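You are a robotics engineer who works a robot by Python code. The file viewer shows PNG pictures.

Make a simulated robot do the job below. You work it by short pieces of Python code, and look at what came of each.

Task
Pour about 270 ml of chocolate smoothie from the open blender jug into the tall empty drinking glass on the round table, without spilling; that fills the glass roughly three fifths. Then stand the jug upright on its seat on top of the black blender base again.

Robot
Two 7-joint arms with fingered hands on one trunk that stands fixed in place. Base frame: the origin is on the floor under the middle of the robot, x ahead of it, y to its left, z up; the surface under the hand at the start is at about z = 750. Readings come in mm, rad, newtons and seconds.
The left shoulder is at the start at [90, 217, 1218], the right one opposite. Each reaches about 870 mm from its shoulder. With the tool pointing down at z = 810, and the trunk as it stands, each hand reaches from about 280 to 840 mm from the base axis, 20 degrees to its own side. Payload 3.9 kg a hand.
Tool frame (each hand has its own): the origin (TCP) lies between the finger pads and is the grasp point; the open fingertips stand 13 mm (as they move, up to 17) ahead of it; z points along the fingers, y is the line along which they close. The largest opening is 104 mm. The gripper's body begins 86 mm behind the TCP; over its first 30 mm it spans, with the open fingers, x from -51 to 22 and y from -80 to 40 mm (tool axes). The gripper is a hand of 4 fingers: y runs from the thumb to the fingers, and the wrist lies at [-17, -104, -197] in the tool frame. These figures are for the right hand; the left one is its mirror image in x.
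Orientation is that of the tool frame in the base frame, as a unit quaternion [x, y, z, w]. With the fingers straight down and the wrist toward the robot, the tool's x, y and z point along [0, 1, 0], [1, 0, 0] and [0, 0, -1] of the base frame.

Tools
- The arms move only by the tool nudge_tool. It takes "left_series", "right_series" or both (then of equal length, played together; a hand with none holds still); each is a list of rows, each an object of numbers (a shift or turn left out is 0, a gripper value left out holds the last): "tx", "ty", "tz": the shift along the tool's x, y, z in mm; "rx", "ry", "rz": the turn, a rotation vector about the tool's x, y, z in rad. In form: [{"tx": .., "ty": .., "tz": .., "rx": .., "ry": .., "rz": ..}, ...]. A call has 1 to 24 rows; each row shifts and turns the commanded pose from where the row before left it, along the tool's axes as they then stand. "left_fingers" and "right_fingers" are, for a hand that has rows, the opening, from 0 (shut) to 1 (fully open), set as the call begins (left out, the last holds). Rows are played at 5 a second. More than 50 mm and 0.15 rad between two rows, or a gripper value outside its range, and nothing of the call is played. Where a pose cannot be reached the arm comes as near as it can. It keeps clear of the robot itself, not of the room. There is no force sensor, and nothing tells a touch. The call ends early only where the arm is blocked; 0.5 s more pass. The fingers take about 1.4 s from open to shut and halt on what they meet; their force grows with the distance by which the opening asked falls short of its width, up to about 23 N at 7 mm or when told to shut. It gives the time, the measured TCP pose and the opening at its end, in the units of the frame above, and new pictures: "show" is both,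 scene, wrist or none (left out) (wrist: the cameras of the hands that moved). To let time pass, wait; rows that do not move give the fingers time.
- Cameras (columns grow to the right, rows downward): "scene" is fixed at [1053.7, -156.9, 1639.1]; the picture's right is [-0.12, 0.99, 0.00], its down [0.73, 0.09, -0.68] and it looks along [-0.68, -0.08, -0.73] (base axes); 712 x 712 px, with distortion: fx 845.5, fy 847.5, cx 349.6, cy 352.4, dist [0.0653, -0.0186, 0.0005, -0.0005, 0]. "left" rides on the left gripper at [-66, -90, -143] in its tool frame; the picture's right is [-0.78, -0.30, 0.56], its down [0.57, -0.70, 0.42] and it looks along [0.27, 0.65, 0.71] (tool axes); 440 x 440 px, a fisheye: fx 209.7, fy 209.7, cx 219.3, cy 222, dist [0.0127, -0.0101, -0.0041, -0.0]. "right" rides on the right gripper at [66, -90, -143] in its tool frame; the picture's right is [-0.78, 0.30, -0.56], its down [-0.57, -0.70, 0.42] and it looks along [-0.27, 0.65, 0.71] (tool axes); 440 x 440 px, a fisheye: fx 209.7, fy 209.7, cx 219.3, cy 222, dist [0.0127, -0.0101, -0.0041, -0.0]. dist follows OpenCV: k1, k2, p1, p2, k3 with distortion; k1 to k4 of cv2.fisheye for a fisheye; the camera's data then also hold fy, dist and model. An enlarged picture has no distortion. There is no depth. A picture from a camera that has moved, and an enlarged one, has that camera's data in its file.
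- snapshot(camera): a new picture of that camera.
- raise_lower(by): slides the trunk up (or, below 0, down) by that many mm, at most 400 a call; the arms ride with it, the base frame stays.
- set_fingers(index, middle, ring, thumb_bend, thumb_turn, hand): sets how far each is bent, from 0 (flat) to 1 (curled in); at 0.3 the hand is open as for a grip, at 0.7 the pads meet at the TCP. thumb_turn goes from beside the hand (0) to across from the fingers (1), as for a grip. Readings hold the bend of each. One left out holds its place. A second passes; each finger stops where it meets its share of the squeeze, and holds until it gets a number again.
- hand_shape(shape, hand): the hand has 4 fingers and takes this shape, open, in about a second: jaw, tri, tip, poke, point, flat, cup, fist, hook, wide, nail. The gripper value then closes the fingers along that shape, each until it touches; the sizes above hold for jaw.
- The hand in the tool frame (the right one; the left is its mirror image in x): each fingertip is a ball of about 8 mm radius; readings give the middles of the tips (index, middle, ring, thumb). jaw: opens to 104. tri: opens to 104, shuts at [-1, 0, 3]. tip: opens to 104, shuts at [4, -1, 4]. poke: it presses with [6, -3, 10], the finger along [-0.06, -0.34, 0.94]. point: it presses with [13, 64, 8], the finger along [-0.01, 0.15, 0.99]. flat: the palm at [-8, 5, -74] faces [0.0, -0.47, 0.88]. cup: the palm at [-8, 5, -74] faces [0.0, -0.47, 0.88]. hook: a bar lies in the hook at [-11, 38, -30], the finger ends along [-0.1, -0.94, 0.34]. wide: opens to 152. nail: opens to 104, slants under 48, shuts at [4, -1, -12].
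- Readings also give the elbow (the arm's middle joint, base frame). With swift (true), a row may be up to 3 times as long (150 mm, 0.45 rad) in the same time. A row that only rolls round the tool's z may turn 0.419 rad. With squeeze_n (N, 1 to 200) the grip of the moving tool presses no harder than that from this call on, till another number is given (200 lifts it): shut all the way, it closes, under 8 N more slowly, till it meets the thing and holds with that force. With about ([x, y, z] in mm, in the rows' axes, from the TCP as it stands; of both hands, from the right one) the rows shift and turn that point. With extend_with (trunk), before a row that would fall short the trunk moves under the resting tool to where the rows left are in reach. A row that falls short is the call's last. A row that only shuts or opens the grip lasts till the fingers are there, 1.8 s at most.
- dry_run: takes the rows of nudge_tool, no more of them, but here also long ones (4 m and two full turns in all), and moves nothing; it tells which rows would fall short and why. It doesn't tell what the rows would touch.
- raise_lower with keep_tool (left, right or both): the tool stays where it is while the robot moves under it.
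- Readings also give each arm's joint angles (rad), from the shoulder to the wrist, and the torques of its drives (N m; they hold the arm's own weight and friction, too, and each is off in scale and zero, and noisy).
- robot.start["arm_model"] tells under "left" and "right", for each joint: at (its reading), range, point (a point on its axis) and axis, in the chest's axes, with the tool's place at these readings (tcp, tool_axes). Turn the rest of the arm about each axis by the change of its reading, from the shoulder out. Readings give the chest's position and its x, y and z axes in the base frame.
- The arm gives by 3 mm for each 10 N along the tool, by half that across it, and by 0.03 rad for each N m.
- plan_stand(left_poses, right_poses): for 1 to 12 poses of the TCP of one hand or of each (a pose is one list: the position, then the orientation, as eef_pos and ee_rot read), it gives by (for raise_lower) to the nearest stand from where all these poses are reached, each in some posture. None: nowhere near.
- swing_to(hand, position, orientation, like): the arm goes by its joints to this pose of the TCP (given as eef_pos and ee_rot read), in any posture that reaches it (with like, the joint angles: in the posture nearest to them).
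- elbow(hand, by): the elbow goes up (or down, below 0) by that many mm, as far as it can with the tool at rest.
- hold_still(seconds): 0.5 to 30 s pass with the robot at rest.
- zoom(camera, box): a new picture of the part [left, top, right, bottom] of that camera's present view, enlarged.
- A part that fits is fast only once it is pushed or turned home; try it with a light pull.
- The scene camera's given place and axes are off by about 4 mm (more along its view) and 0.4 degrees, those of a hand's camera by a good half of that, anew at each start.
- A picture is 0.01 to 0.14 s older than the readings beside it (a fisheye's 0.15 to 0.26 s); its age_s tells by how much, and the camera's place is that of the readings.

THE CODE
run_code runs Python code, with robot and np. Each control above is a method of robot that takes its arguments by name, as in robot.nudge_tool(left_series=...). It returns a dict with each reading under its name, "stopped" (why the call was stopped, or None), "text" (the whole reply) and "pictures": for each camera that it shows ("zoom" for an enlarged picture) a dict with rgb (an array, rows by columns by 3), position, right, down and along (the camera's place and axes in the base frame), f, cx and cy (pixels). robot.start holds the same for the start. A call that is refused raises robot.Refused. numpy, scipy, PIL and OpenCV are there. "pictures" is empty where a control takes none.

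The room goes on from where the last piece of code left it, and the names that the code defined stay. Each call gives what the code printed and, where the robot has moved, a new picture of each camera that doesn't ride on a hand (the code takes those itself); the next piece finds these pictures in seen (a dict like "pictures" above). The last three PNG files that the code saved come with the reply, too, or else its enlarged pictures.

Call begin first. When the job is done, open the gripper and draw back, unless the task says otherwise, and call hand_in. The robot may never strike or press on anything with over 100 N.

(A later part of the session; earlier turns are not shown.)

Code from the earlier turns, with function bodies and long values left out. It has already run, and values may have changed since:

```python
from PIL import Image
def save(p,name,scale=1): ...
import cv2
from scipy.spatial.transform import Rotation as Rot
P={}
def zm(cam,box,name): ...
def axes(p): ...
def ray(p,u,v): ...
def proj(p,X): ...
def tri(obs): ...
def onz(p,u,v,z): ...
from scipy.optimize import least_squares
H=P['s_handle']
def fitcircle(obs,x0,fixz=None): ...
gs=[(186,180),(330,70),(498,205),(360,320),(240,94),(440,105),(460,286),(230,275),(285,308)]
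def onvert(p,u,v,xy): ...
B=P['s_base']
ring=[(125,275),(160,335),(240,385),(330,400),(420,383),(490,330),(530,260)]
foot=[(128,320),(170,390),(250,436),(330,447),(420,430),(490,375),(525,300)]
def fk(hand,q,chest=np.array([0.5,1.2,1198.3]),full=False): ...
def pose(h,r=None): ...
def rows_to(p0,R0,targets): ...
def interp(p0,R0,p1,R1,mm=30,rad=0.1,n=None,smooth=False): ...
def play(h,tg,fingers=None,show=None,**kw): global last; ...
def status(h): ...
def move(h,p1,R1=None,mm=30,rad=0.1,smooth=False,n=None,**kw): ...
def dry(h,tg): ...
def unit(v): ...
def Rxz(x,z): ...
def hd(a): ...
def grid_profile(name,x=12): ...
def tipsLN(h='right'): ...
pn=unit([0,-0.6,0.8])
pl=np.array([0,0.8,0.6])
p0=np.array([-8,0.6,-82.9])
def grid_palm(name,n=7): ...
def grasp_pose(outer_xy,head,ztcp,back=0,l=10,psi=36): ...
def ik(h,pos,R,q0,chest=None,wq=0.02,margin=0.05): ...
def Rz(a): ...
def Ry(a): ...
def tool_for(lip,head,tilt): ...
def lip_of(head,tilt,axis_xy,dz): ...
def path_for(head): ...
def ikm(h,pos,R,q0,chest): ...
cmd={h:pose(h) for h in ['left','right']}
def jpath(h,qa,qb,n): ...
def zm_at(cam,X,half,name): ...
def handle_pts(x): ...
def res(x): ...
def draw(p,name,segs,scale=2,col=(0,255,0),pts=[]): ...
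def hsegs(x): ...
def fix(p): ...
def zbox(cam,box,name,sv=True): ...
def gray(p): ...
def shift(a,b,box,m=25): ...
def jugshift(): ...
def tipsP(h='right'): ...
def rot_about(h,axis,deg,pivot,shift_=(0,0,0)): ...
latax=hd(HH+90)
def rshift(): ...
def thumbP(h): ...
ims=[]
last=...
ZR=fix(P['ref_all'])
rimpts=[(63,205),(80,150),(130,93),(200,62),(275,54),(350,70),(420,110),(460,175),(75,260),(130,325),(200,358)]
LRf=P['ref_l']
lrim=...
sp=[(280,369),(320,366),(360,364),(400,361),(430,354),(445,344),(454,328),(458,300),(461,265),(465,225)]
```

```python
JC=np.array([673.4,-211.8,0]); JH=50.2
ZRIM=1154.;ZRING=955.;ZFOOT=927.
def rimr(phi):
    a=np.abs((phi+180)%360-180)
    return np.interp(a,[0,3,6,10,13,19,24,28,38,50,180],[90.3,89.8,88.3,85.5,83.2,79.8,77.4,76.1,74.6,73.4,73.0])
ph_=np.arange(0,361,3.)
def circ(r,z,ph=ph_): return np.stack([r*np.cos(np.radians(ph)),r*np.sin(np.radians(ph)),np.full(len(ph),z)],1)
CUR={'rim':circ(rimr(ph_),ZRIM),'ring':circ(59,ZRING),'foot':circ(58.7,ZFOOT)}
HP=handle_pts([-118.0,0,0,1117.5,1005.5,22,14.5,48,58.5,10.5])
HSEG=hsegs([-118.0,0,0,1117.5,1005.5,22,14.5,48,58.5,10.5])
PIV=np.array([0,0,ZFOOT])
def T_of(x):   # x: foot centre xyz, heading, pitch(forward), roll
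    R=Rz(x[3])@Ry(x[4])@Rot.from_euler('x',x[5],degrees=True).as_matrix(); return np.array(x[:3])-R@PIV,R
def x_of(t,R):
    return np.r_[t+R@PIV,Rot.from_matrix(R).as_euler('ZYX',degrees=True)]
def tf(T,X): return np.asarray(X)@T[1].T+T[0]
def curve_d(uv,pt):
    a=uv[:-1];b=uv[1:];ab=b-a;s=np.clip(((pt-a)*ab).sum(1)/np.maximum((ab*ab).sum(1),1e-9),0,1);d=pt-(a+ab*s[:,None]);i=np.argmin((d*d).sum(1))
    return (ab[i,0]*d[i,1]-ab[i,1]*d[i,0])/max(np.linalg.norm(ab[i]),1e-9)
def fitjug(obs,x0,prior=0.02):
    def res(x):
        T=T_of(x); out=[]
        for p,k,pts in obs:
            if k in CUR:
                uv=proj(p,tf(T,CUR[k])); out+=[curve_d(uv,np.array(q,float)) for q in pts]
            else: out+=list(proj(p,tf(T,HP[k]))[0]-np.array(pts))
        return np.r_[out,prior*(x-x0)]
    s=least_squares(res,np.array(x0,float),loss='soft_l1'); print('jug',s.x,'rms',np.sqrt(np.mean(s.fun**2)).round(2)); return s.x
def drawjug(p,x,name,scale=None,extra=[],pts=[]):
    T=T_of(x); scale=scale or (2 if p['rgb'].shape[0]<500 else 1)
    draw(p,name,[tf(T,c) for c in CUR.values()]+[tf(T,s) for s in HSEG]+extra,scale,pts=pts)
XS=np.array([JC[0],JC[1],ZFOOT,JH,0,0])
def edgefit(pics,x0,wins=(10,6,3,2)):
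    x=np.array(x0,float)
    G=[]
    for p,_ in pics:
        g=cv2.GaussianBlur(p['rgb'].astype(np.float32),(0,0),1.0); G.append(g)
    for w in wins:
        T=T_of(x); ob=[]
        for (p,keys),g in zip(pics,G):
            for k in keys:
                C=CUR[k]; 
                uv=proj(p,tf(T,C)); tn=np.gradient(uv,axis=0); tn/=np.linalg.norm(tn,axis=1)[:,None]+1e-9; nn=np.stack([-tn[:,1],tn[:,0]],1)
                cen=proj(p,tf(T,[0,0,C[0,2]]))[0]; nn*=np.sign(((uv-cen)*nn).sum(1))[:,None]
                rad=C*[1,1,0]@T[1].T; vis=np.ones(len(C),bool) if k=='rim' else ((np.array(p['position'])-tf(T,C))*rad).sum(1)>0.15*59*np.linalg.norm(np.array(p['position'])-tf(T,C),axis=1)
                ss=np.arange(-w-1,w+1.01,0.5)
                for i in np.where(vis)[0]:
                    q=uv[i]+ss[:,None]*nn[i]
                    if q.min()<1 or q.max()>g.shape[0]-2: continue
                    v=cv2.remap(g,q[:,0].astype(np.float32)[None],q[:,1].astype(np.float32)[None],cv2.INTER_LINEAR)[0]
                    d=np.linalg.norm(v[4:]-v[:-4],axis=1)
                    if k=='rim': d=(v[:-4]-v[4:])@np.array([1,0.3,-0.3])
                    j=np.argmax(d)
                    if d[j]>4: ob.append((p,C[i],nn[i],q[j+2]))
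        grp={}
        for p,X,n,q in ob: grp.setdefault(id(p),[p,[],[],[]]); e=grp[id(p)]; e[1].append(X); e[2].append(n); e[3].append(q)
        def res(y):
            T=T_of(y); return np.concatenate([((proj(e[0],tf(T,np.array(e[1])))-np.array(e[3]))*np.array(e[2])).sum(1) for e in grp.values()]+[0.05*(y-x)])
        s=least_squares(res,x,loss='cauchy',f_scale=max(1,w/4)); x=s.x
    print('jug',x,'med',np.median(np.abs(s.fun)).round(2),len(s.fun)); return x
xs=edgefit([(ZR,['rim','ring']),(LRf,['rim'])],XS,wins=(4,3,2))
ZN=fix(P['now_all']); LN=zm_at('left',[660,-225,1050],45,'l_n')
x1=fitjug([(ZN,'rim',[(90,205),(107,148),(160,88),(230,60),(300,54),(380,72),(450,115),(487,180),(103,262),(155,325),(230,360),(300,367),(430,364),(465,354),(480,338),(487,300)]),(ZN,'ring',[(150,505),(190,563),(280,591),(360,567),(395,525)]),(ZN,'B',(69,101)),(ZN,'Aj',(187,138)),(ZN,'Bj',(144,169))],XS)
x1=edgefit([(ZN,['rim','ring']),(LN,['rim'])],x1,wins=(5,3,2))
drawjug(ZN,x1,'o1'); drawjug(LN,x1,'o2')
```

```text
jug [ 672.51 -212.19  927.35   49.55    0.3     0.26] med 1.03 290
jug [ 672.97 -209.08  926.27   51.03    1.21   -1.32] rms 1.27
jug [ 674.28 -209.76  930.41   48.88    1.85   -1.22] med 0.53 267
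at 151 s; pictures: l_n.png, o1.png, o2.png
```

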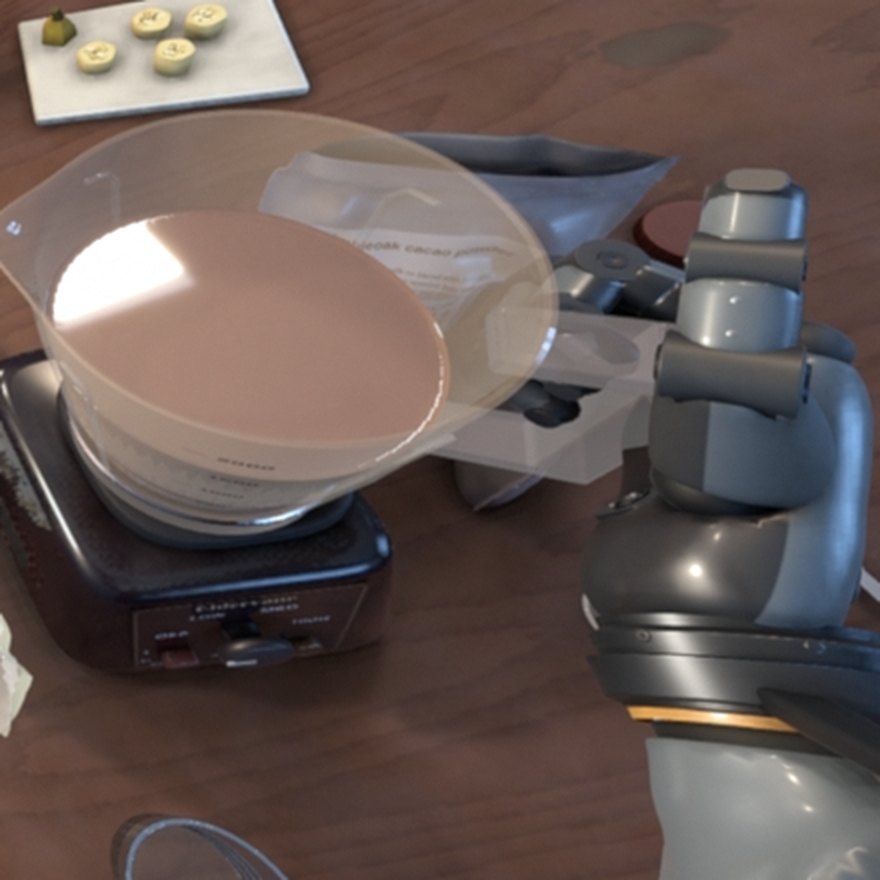

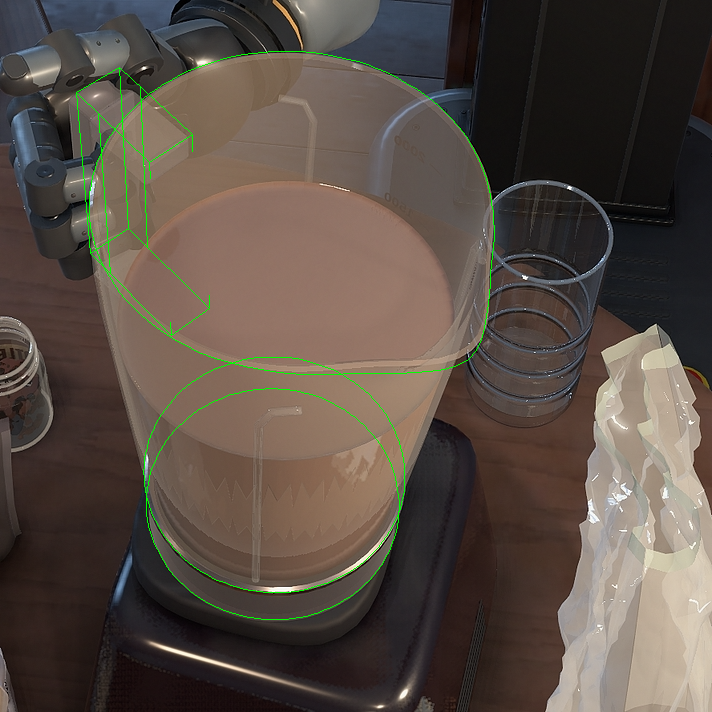

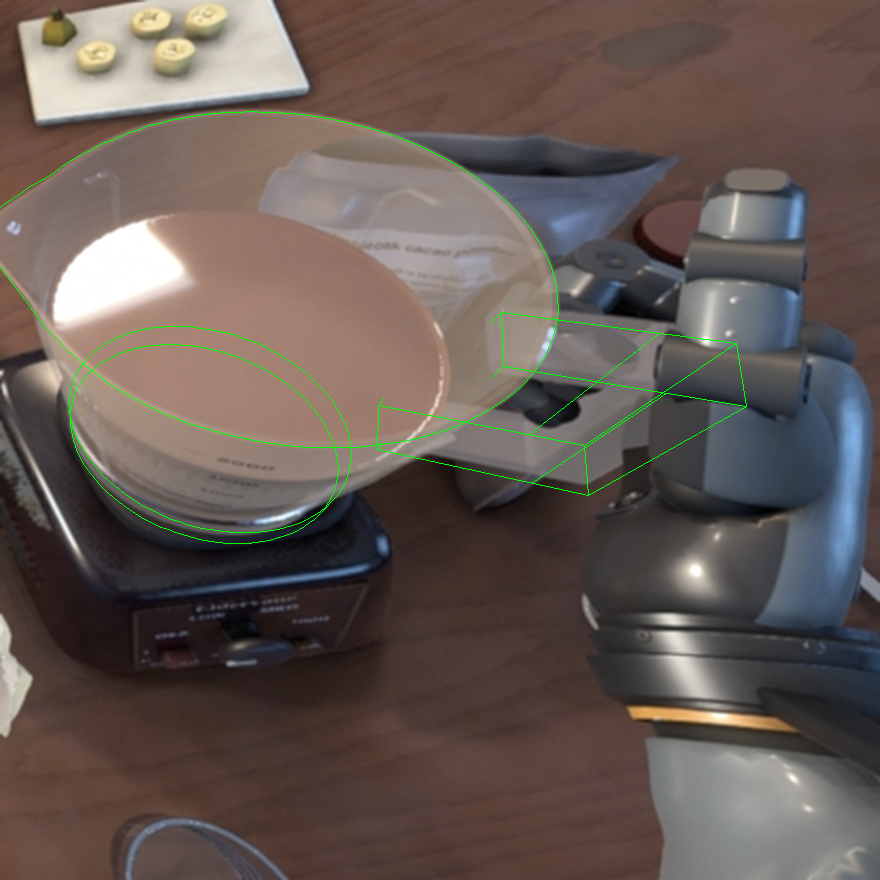

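```python
RBOX=[100,220,320,440]
def rview(name):
    return zbox('right',RBOX,name,False)
rv=[rview('rv0')]
for i in range(3):
    pp,RR=rot_about('right',latax,-0.5,[614,-281,1112],[0,0,4.0])
    move('right',pp,RR,n=4,smooth=True); print(i,tipsP(),jugshift()); rv.append(rview('rv'))
Image.fromarray(np.vstack([np.hstack([rv[0]['rgb'],rv[1]['rgb']]),np.hstack([rv[2]['rgb'],rv[3]['rgb']])])).save('rv.png')
save(P['now_all'],'now.png')
z=zm_at('scene',[615,-290,1110],70,'s_g')
```

```text
right t 152.1 pos [ 674.8 -273.5 1108. ] err [ 2.85 -0.47 -6.29] roterr deg [-1.83  0.18  0.15] 
  q [0.223, 0.674, -0.52, 1.766, 2.201, 1.0, 0.155] elbow [160.8, -387.0, 1146.5] 
  tau [26.25, 4.76, 10.89, 20.54, -2.91, 0.26, 2.32] 
  bend [0.98, 1.0, 1.0, 0.82, 0.22] w 52.3 chest [3.5, -0.5, 1371.7]
0 [[7.5, 11.8, 28.6], [-10.7, 10.3, 26.0], [-30.3, 3.7, 24.8]] ('spout', (11.2, 25.0, 0.77), 'ring', (2.5, 2.0, 0.89))
right t 153.8 pos [ 673.5 -272.5 1114.6] err [ 1.56  0.54 -4.07] roterr deg [-0.68  0.3  -0.25] 
  q [0.234, 0.682, -0.518, 1.782, 2.238, 1.018, 0.155] elbow [164.2, -390.4, 1153.6] 
  tau [27.63, 4.63, 11.65, 21.29, -2.96, -0.01, 2.79] 
  bend [0.98, 0.99, 1.0, 0.82, 0.22] w 52.4 chest [4.8, -2.2, 1371.6]
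1 [[7.5, 11.8, 28.6], [-11.2, 10.9, 26.9], [-30.0, 5.2, 22.5]] ('spout', (9.5, 25.0, 0.8), 'ring', (2.7, -0.1, 0.89))
right t 155.0 pos [ 674.8 -275.2 1117.9] err [ 2.9  -2.11 -5.15] roterr deg [-0.03  0.08 -0.04] 
  q [0.23, 0.682, -0.51, 1.789, 2.241, 1.012, 0.168] elbow [164.2, -390.4, 1153.6] 
  tau [26.88, 3.94, 10.92, 21.71, -2.66, -0.34, 2.91] 
  bend [0.98, 1.0, 1.0, 0.82, 0.22] w 53.0 chest [4.6, -2.3, 1371.7]
2 [[7.8, 10.7, 28.8], [-11.2, 10.1, 26.2], [-29.9, 5.3, 23.7]] ('spout', (9.7, 23.9, 0.85), 'ring', (6.7, -5.3, 0.9))
at 155 s; pictures: scene, rv.png, now.png, s_g.png
```

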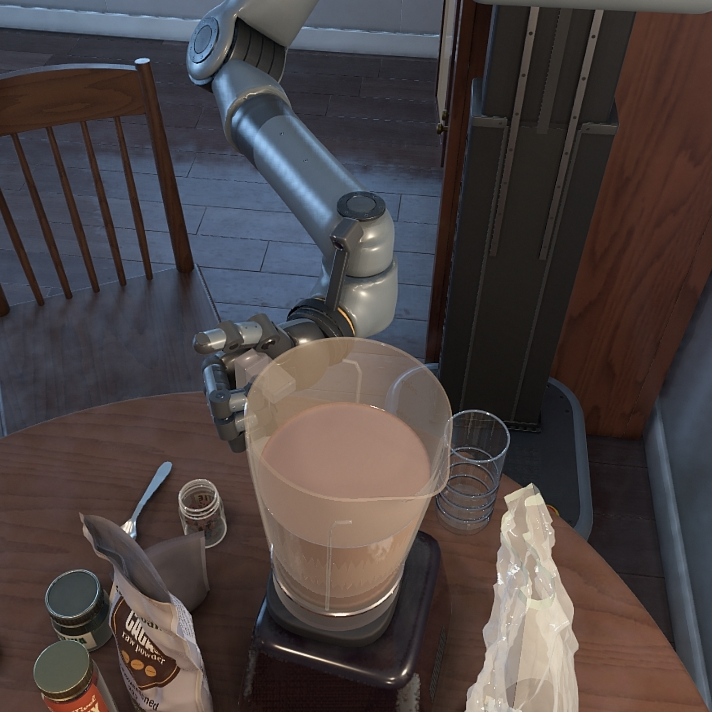

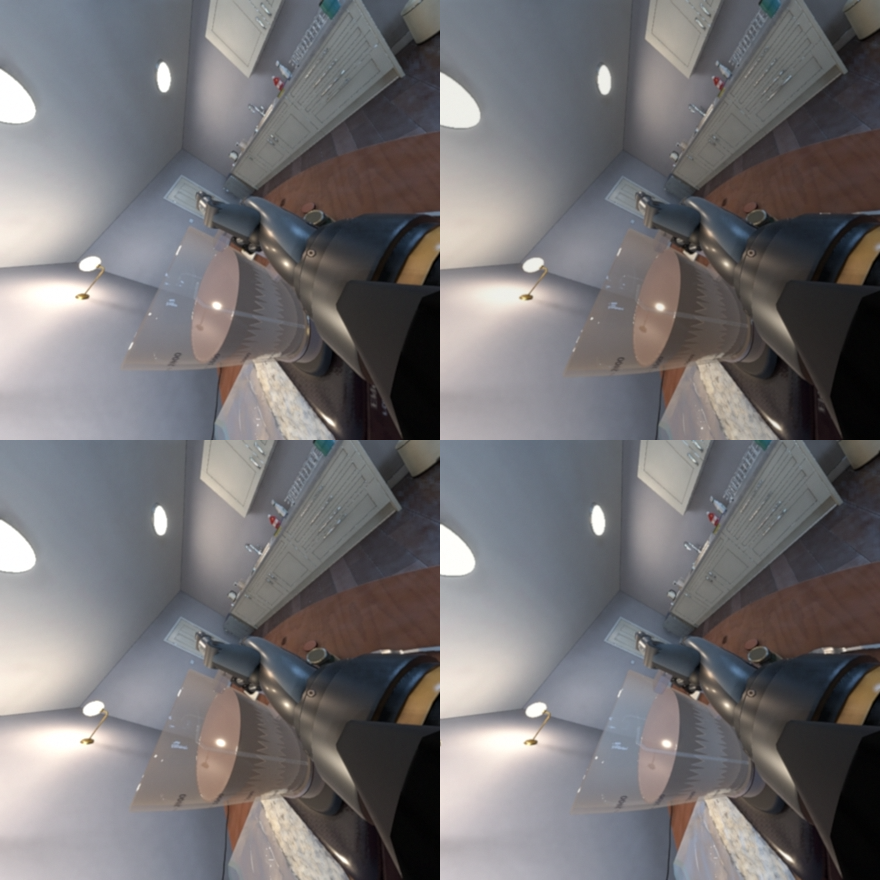

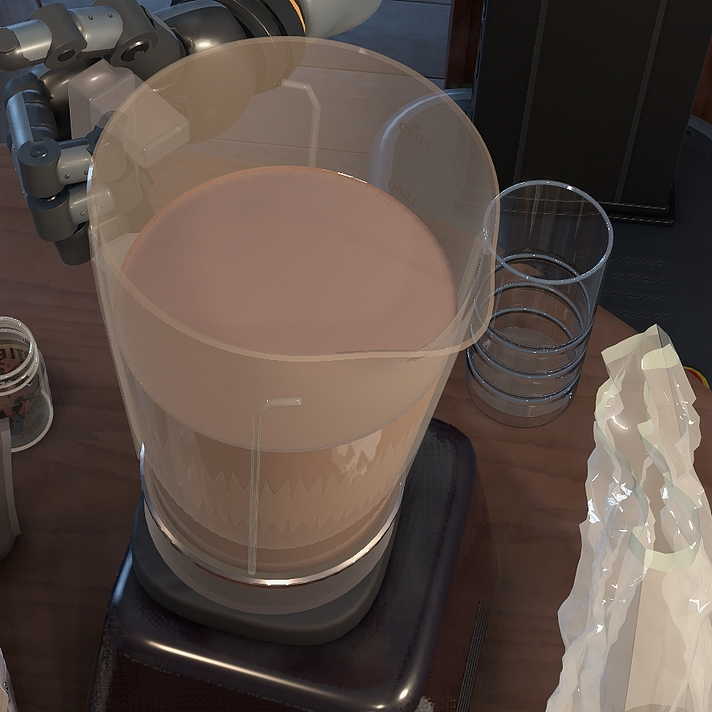

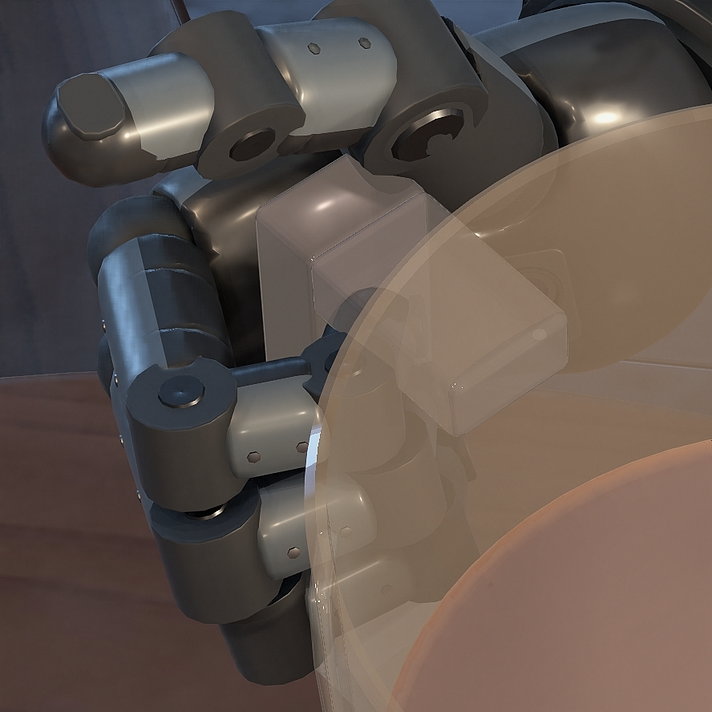

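```python
def inhand(x,meas=None):
    p,R=meas or pose('right'); t,RJ=T_of(x); return R.T@(t-p),R.T@RJ
def predict(ih,pr=None):
    p,R=pr or pose('right'); return x_of(p+R@ih[0],R@ih[1])
def track(x0,wins=(8,5,3,2),out=True):
    c=tf(T_of(x0),[0,0,1050])
    zs=fix(zm_at('scene',c,190,'t_s')); zl=zm_at('left',c+[0,0,30],52,'t_l')
    x=edgefit([(zs,['rim','ring']),(zl,['rim'])],x0,wins=wins)
    if out: drawjug(zs,x,'t_s'); drawjug(zl,x,'t_l')
    return x
x0=np.array([673,-210,934,51,2,-1.5])
xa=track(x0,out=False); ra=zbox('right',[60,200,300,440],'ra',False); za=zbox('scene',[200,320,560,680],'za',False)
last=robot.hold_still(seconds=20); status('right'); print(tipsP())
xb=track(xa,wins=(4,3,2)); rb=zbox('right',[60,200,300,440],'rb',False); zb=zbox('scene',[200,320,560,680],'zb',False)
print(shift(ra,rb,(250,295,290,325)),shift(ra,rb,(185,305,215,335)),shift(za,zb,(430,300,500,365)),shift(za,zb,(230,560,340,600)))
Image.fromarray(np.hstack([ra['rgb'],rb['rgb']])).resize((1320,660)).save('rab.png')
```

```text
jug [ 676.88 -210.36  943.46   48.39    2.45   -1.3 ] med 0.49 258
right t 175.0 pos [ 674.7 -274.8 1117.8] err [ 2.8  -1.71 -5.25] roterr deg [-0.03  0.08 -0.04] 
  q [0.23, 0.682, -0.51, 1.789, 2.241, 1.012, 0.166] elbow [164.2, -390.4, 1153.6] 
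  tau [26.93, 3.86, 10.93, 21.35, -2.69, -0.2, 2.94] 
  bend [0.98, 1.0, 1.0, 0.82, 0.22] w 53.0 chest [4.6, -2.3, 1371.6]
[[7.8, 10.7, 28.8], [-11.2, 10.1, 26.2], [-29.9, 5.3, 23.7]]
jug [ 676.64 -210.11  943.31   48.45    2.44   -1.28] med 0.51 259
(0.5, 1.2, 0.97) (0.1, 1.3, 0.99) (0.2, 0.3, 0.96) (0.2, -0.1, 0.98)
at 175 s; pictures: scene, t_s.png, t_l.png, rab.png
```

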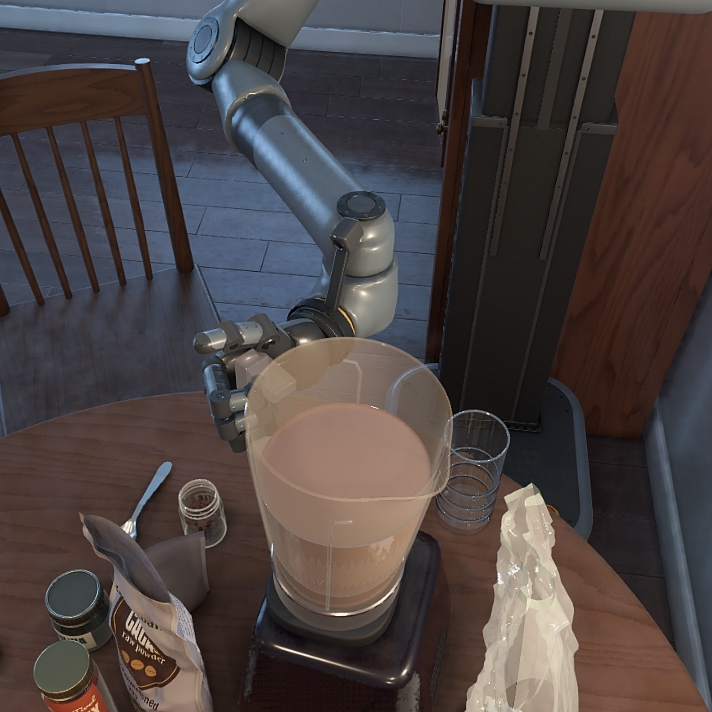

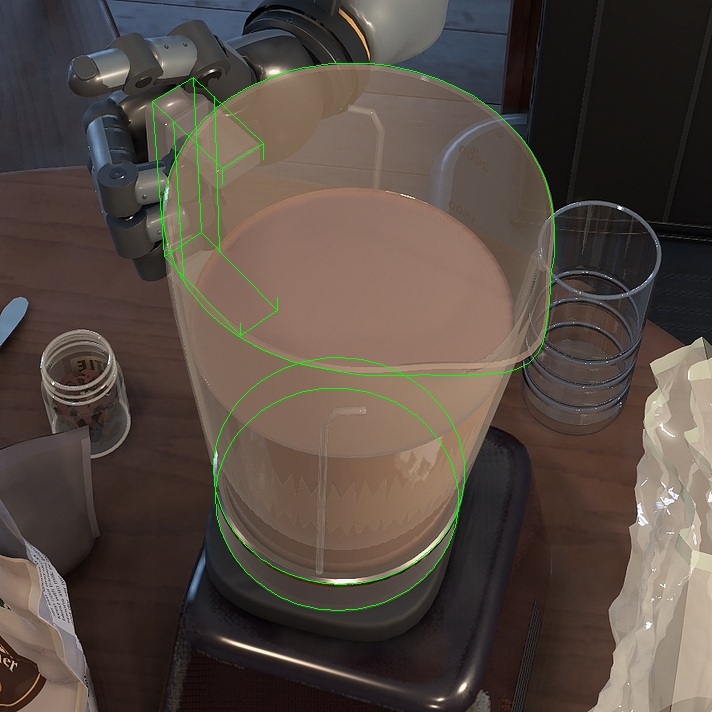

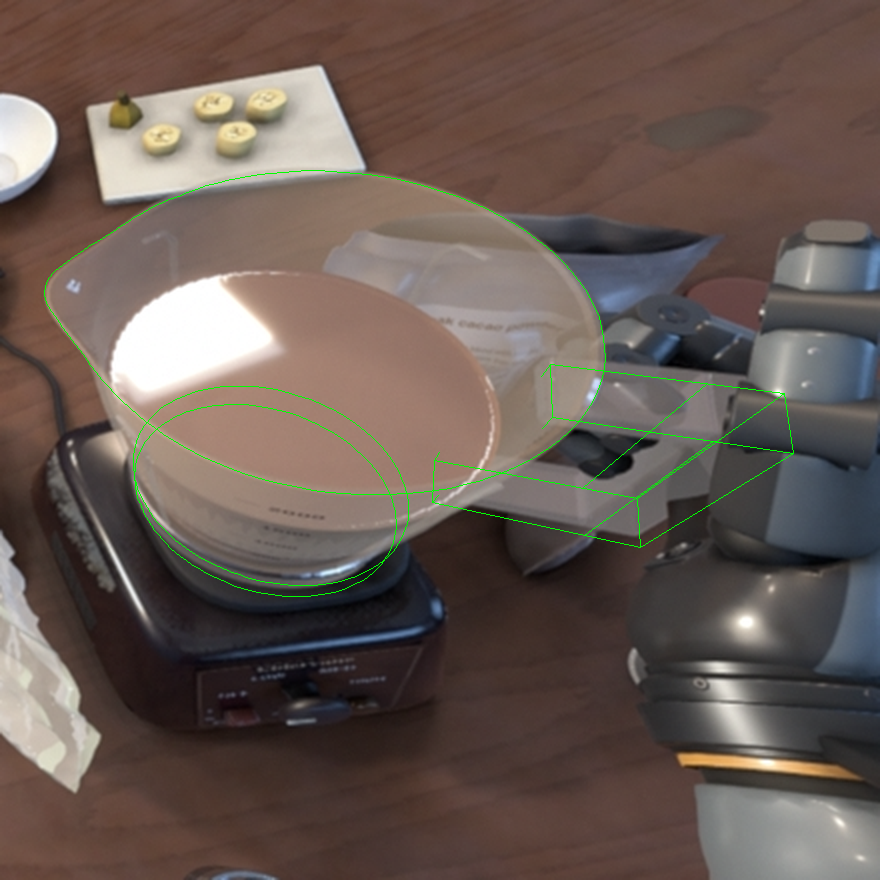

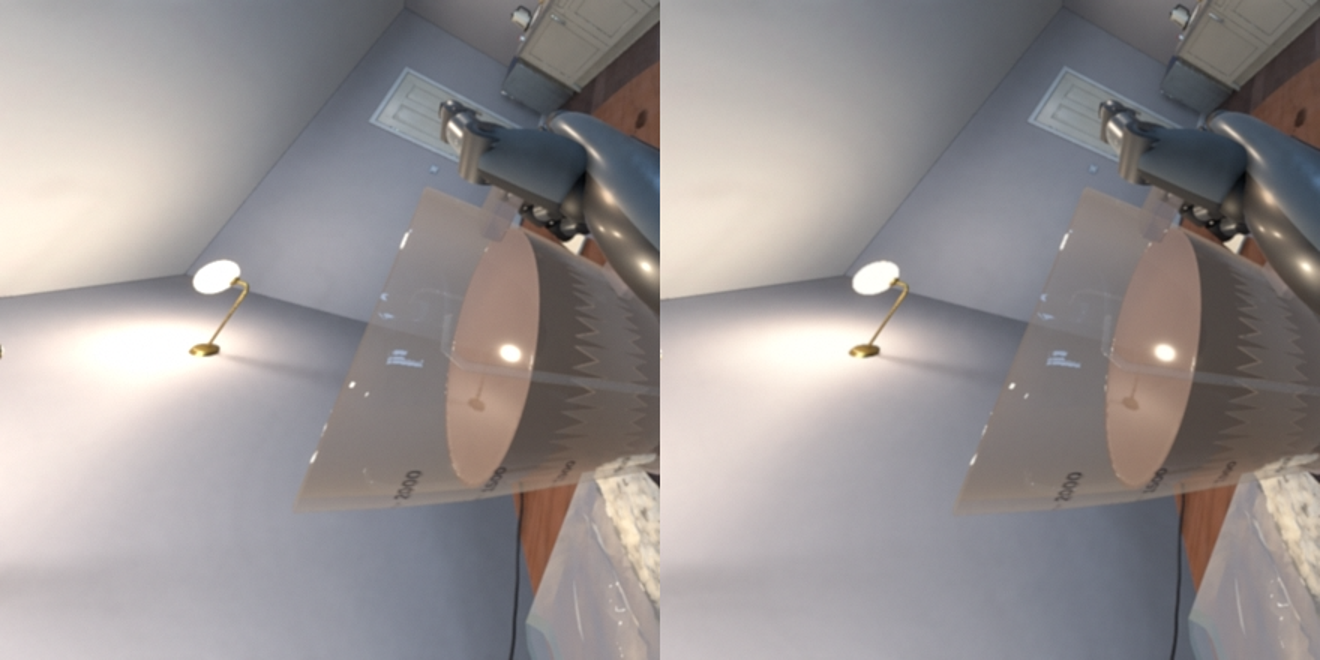

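```python
ZB=fix(P['zb']); TL=P['t_l']
xm=fitjug([(ZB,'rim',[(87,190),(105,132),(160,72),(230,44),(300,37),(380,54),(455,102),(495,170),(100,245),(150,310),(225,350),(300,359),(430,356),(470,346),(487,330),(494,290)]),(ZB,'ring',[(146,500),(185,555),(278,583),(358,560),(393,518)]),(ZB,'B',(67,84)),(ZB,'A',(103,60)),(ZB,'Aj',(187,124)),(ZB,'Bj',(143,154)),
 (TL,'rim',[(23,146),(60,115),(150,85.5),(240,105),(301,175),(270,224),(190,244),(100,226)]),(TL,'A0',(319,267)),(TL,'Bj',(269,182))],xb)
drawjug(ZB,xm,'o1')
hover_cmd=(cmd['right'][0].copy(),cmd['right'][1].copy()); hover_meas=pose('right'); hover_x=xm.copy()
IH=inhand(xm); IHc=inhand(xm,cmd['right'])
move('right',cmd['right'][0]+[0,0,45],n=10,smooth=True); print(tipsP())
zbox('scene',[235,490,455,710],'seat1')
zm_at('right',[672,-212,950],60,'seat_r')
```

```text
jug [ 677.53 -209.86  942.38   51.26    2.11   -1.37] rms 2.03
right t 178.2 pos [ 671.  -271.8 1166.2] err [-0.9   1.29 -1.85] roterr deg [ 0.33 -0.21 -0.04] 
  q [0.229, 0.728, -0.447, 1.911, 2.358, 1.044, 0.049] elbow [160.4, -401.8, 1160.4] 
  tau [26.52, 4.48, 11.73, 20.15, -2.84, -0.86, 2.78] 
  bend [0.98, 1.0, 1.0, 0.82, 0.22] w 53.1 chest [4.5, -2.0, 1371.7]
[[7.8, 10.7, 28.8], [-11.2, 10.1, 26.2], [-29.9, 5.3, 23.7]]
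at 178 s; pictures: scene, o1.png, seat1.png, seat_r.png
```

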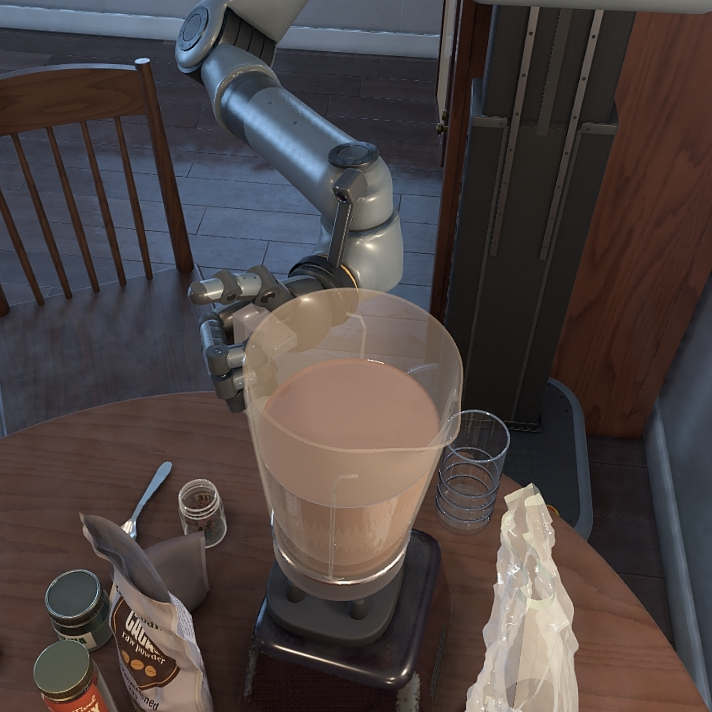

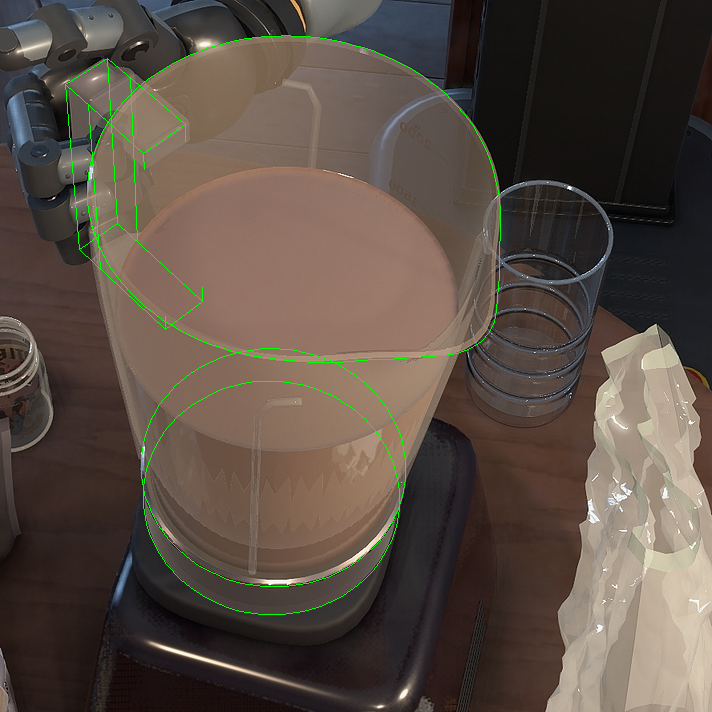

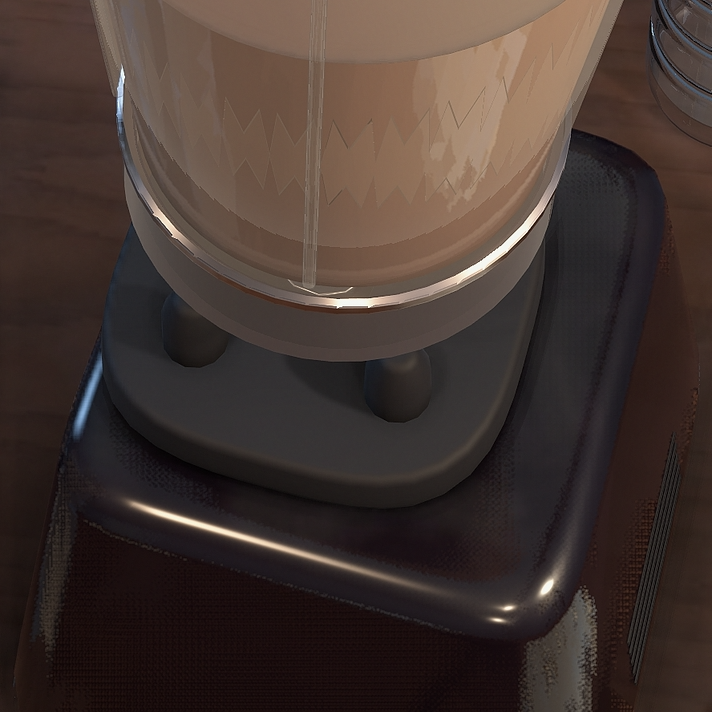

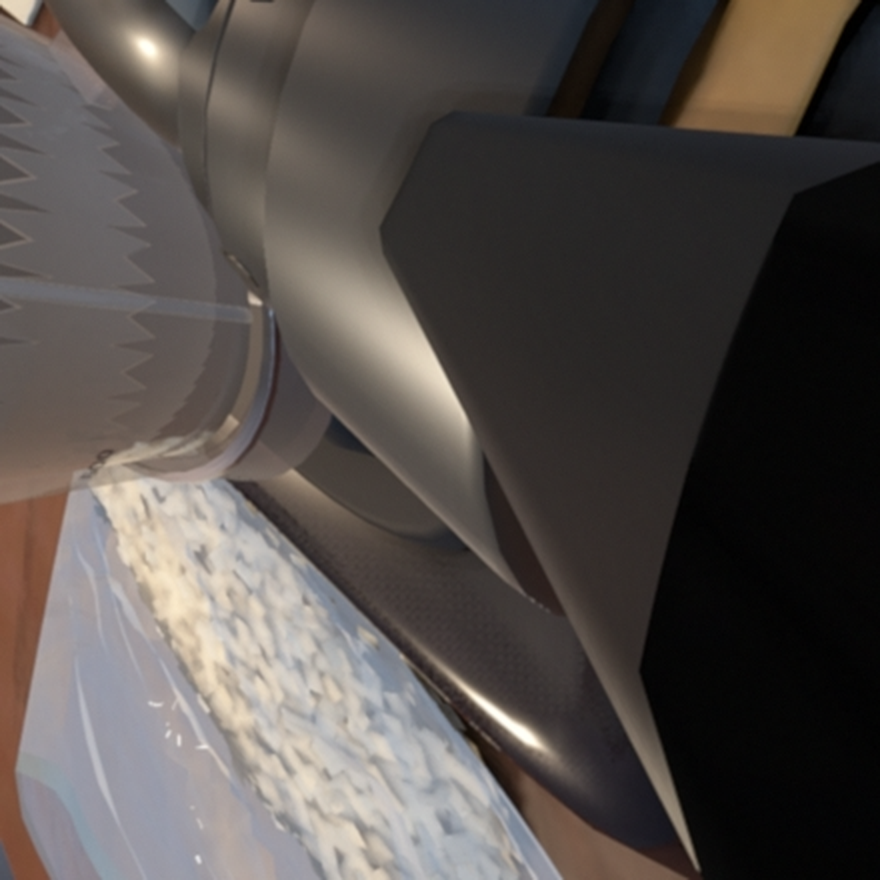

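```python
xn=track(predict(IH),wins=(6,4,2),out=False); print('pred',predict(IH))
GF=fix(P['s_glass'])
print('glass rim',fitcircle([(GF,gs)],[480,-85,900,36],903))
gb=[(150,590),(190,635),(240,660),(290,667),(345,655),(390,620)]
for z in [745,750,755]: print(z,fitcircle([(GF,gb)],[480,-85,z,35],z))
print('base top',[onz(LRf,u/2,v/2,912).round() for u,v in [(135,600),(405,555)]],'base bottom',[onz(LRf,u/2,v/2,750).round() for u,v in [(95,675),(405,635)]],'knob',onz(LRf,275/2,668/2,840))
zm_at('left',[480,-86,880],36,'l_glass')
LIP=np.array([89.5,0,ZRIM])
def tool_from(lip,head,tilt,roll=0,ih=None):
    ih=ih or IHc
    RJ=Rz(head)@Ry(tilt)@Rot.from_euler('x',roll,degrees=True).as_matrix(); t=np.array(lip)-RJ@LIP
    R=RJ@ih[1].T; return t-R@ih[0],R
def state_from(pr=None,ih=None):
    x=predict(ih or IHc,pr or cmd['right']); return np.r_[tf(T_of(x),LIP),x[3:]]
def spath(keys,ns):
    out=[]
    for a,b,n in zip(keys[:-1],keys[1:],ns):
        for i in range(n):
            s=(i+1)/n; s=s*s*(3-2*s); k=np.array(a)*(1-s)+np.array(b)*s; out.append(k)
    return out
def tools(ks): return [tool_from(k[:3],*k[3:]) for k in ks]
k0=state_from(); print(k0)
keys=[k0,[520,-150,1215,72,3,0],[478,-97,1080,78,20,0],[478,-97,960,78,33,0],[478,-95,930,78,41,0],[478,-95,925,78,52,0]]
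ks=spath(keys,[5,4,4,3,3]); tg=tools(ks)
print(dry('right',tg))
q=np.array(last['right_joint angles']); ch=np.array(last['chest position'])
for k,(pp,RR) in zip(ks[1::2],tg[1::2]):
    q,e,m=ikm('right',pp,RR,q,ch); x=predict(IHc,(pp,RR)); f=tf(T_of(x),CUR['foot'])
    print(k[:5].round(),'foot',x[:3].round(),'min z',f[:,2].min().round(),'wrist',(pp+RR@[-17,-104,-197]).round(),q,m.min().round(2))
```

```text
jug [ 673.05 -207.45  991.09   48.26    2.31   -1.34] med 0.54 255
pred [ 674.69 -205.76  991.21   51.26    1.66   -1.37]
glass rim (array([480.74, -83.44, 903.  ,  35.6 ]), array([-0.3,  0.2, -0.2, -0.1, -0.3,  0.4, -0.2,  0.3,  0.3,  0. ]))
745 (array([474.65, -83.5 , 745.  ,  35.03]), array([ 0.1, -0.1, -0. ,  0.1,  0. , -0. ,  0. ]))
750 (array([477.9 , -83.9 , 750.  ,  34.84]), array([ 0.1, -0.1, -0. ,  0.1,  0. , -0. ,  0. ]))
755 (array([481.14, -84.29, 755.  ,  34.64]), array([ 0.1, -0.1, -0. ,  0.1,  0. , -0. ,  0. ]))
base top [array([ 612., -130.,  912.]), array([ 597., -253.,  912.])] base bottom [array([ 597., -105.,  750.]), array([ 574., -278.,  750.])] knob [ 571.12 -184.16  840.  ]
[ 734.51 -130.17 1210.86   51.26    2.11   -1.37]
every row is in reach
right fingertips at the last pose, as now bent (base frame): [[446.0, -245.0, 1040.0], [442.0, -258.0, 1027.0], [434.0, -271.0, 1014.0], [486.0, -221.0, 1090.0]]
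[ 659. -137. 1212.   59.    2.] foot [ 610. -223.  989.] min z 987.0 wrist [ 396. -255. 1136.] [ 0.01  0.89 -0.35  2.12  2.42  0.92  0.1 ] 0.4
[ 542. -148. 1215.   70.    3.] foot [ 508. -243.  992.] min z 989.0 wrist [ 306. -316. 1142.] [-0.37  1.18 -0.17  2.34  2.33  0.77  0.4 ] 0.17
[ 513. -142. 1194.   73.    6.] foot [ 481. -248.  977.] min z 971.0 wrist [ 286. -325. 1134.] [-0.5   1.12 -0.11  2.36  2.25  0.65  0.38] 0.15
[ 485. -105. 1101.   77.   17.] foot [ 450. -254.  911.] min z 894.0 wrist [ 269. -311. 1091.] [-0.5   1.03 -0.24  2.31  2.08  0.57  0.21] 0.2
[ 478.  -97. 1061.   78.   22.] foot [ 443. -261.  884.] min z 862.0 wrist [ 266. -306. 1072.] [-0.5   0.95 -0.27  2.27  2.02  0.52  0.12] 0.25
[478. -97. 979.  78.  31.] foot [ 438. -286.  830.] min z 800.0 wrist [ 267. -302. 1028.] [-0.44  0.87 -0.37  2.14  1.9   0.52  0.03] 0.38
[478. -96. 952.  78.  35.] foot [ 436. -296.  818.] min z 784.0 wrist [ 268. -297. 1018.] [-0.42  0.85 -0.39  2.11  1.9   0.52 -0.05] 0.41
[478. -95. 930.  78.  41.] foot [ 433. -307.  817.] min z 779.0 wrist [ 269. -288. 1021.] [-0.4   0.86 -0.41  2.11  1.99  0.55 -0.22] 0.4
[478. -95. 926.  78.  49.] foot [ 430. -320.  846.] min z 801.0 wrist [ 273. -273. 1049.] [-0.37  0.92 -0.4   2.19  2.2   0.61 -0.52] 0.32
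at 178 s; pictures: scene, t_s.png, t_l.png, l_glass.png
```

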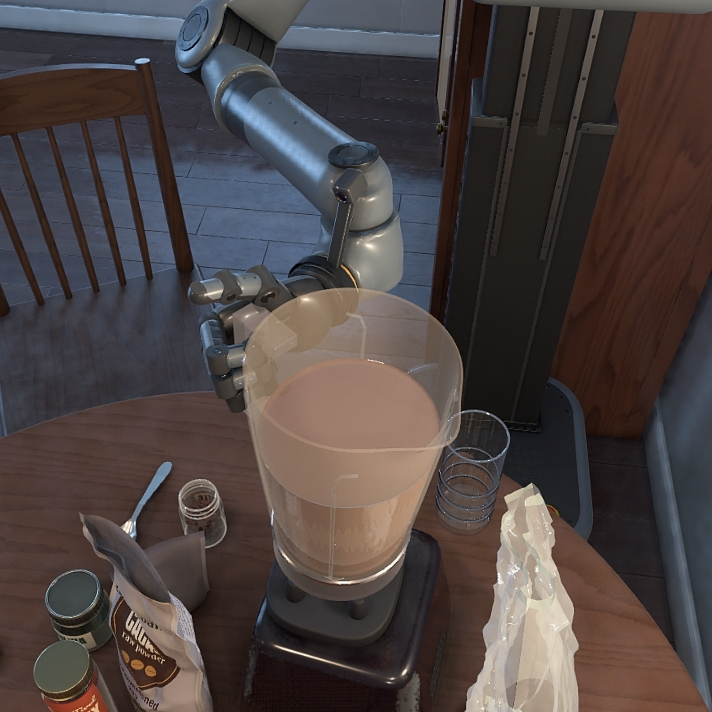

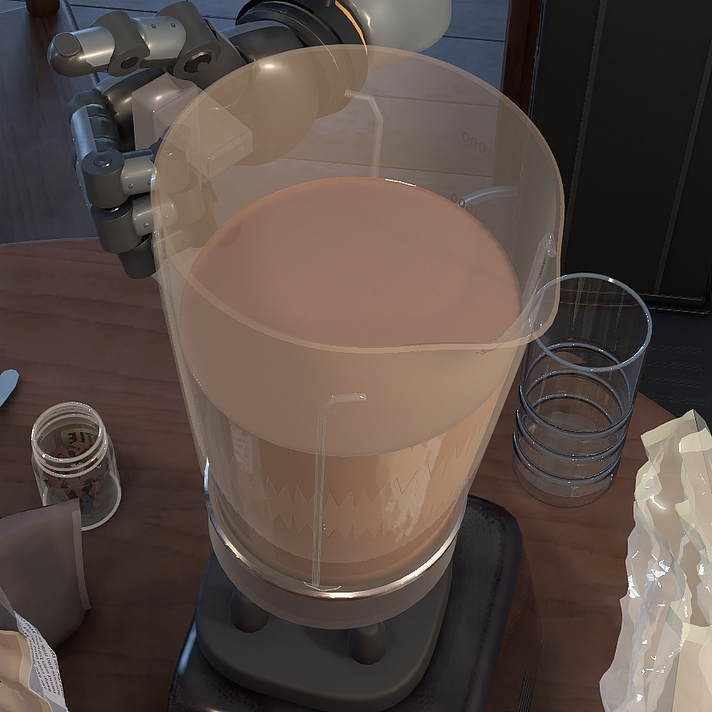

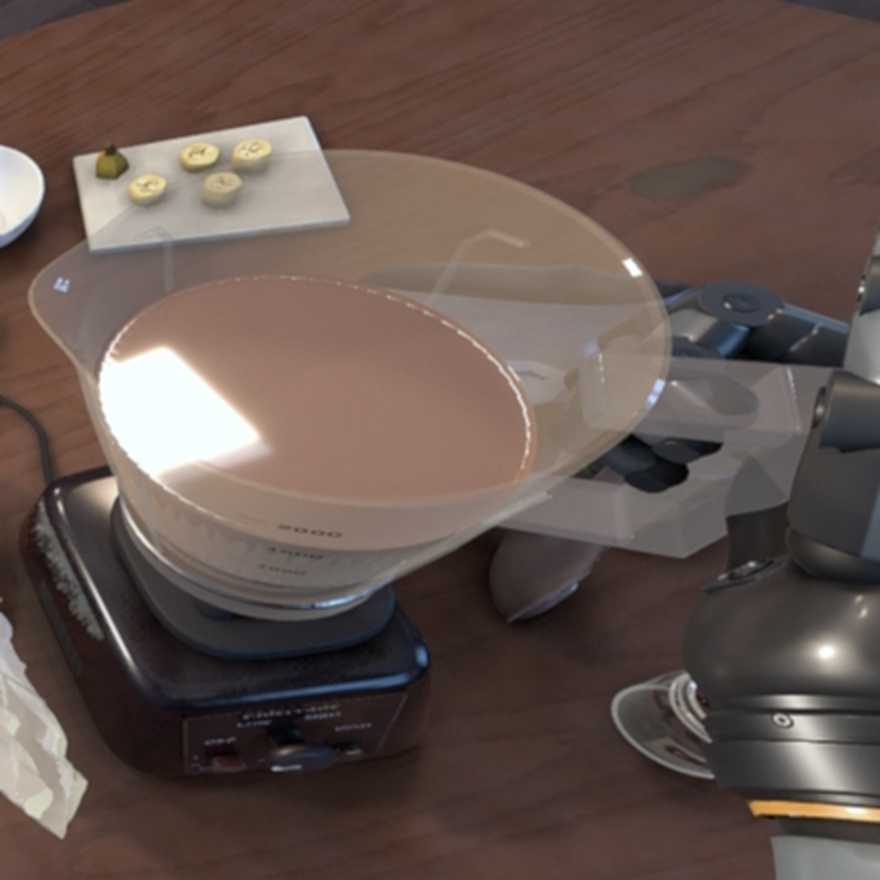

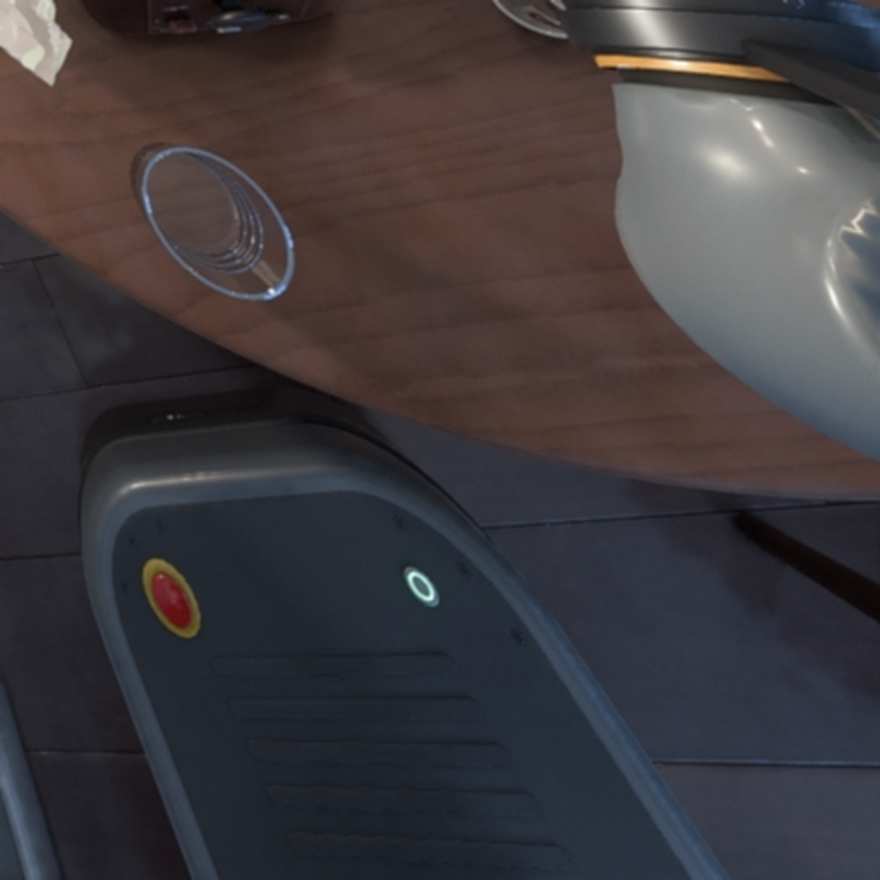

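```python
GC=np.array([480.7,-83.6])
def gcirc(r,z): return circ(r,z)+np.r_[GC,0]
def zfor(p,u,v,r,side):
    o,d=ray(p,u,v); a=d[:2]@d[:2]; b=2*d[:2]@(o[:2]-GC); c=(o[:2]-GC)@(o[:2]-GC)-r*r
    t=(-b+side*np.sqrt(b*b-4*a*c))/(2*a); return o[2]+t*d[2]
print('floor back',zfor(GF,268,422,32.5,1),'front',zfor(GF,300,640,32.5,-1),'outer bottom',zfor(GF,292,667,34.8,-1))
print('ribs front',[zfor(GF,310,v,35.5,-1).round(1) for v in [478,541,600]],'back',[zfor(GF,285,v,35,1).round(1) for v in [250,320,381]])
print('rim',zfor(GF,360,320,35.6,-1),zfor(GF,325,70,35.6,1))
keys=[state_from(),[565,-150,1208,70,2,0],[490,-115,1110,80,15,0]]
ks=spath(keys,[22,20])
play('right',tools(ks[:22])); status('right'); print(tipsP())
play('right',tools(ks[22:])); status('right'); print(tipsP())
G2=zbox('scene',[420,395,540,545],'g_empty')
```

```text
floor back 762.6974236020176 front 763.4069786463363 outer bottom 754.5824348280426
ribs front [np.float64(839.8), np.float64(813.1), np.float64(786.8)] back [np.float64(833.8), np.float64(804.2), np.float64(777.8)]
rim 903.0947111875207 903.1591794969346
right t 183.4 pos [ 550.5 -304.1 1163.2] err [-0.06  0.91 -0.73] roterr deg [-0.1   0.05  0.21] 
  q [-0.269, 1.145, -0.237, 2.258, 2.332, 0.737, 0.398] elbow [40.4, -484.1, 1246.3] 
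  tau [17.08, 5.41, 12.61, 16.2, -2.04, 1.2, 2.82] 
  bend [0.97, 1.0, 1.0, 0.82, 0.22] w 53.1 chest [2.2, -1.7, 1370.5]
[[7.9, 11.4, 29.7], [-11.2, 10.1, 26.2], [-30.8, 3.6, 23.5]]
right t 188.8 pos [ 501.3 -275.5 1098.7] err [-0.34  0.63 -2.24] roterr deg [ 0.29 -0.01  0.13] 
  q [-0.396, 1.171, -0.321, 2.262, 2.032, 0.616, 0.424] elbow [13.5, -484.2, 1252.4] 
  tau [13.81, 5.32, 10.99, 17.76, -1.62, 2.55, 2.41] 
  bend [0.97, 1.0, 1.0, 0.82, 0.22] w 53.2 chest [3.1, -0.9, 1370.0]
[[7.9, 11.4, 29.7], [-11.2, 10.1, 26.2], [-30.8, 3.6, 23.5]]
at 189 s; pictures: scene, g_empty.png
```

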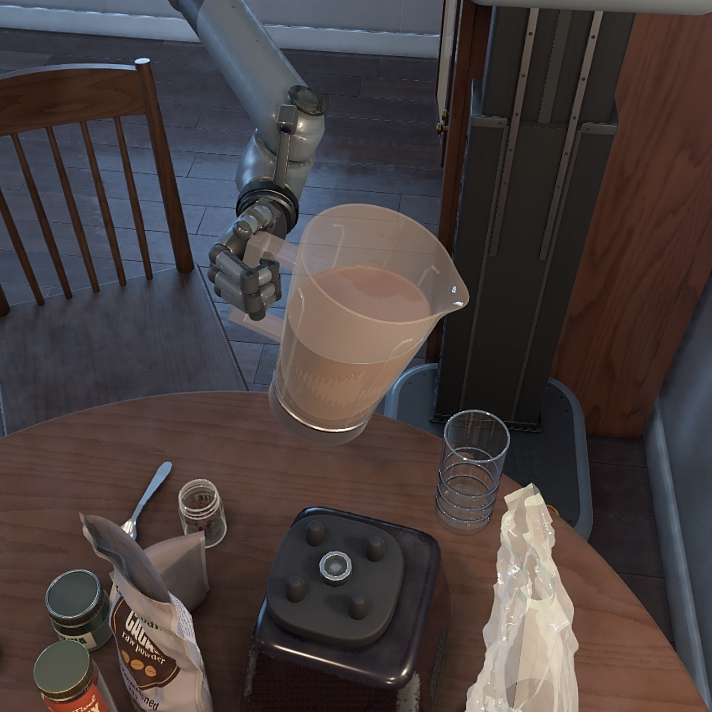

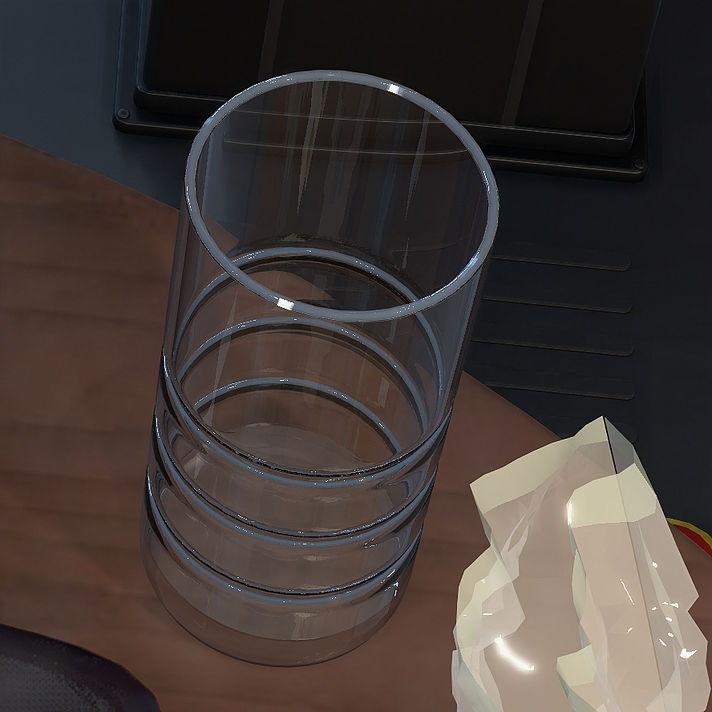

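```python
zbox('scene',[255,490,415,650],'seat_empty')
xp=predict(IH); print('pred',xp)
c=tf(T_of(xp),[-20,0,1050])
zs=fix(zm_at('scene',c,140,'t_s')); zl=zm_at('left',c+[0,0,30],48,'t_l')
drawjug(zs,xp,'t_s'); drawjug(zl,xp,'t_l')
```

```text
pred [ 461.62 -255.05  917.03   80.18   14.64    0.01]
at 189 s; pictures: seat_empty.png, t_s.png, t_l.png
```

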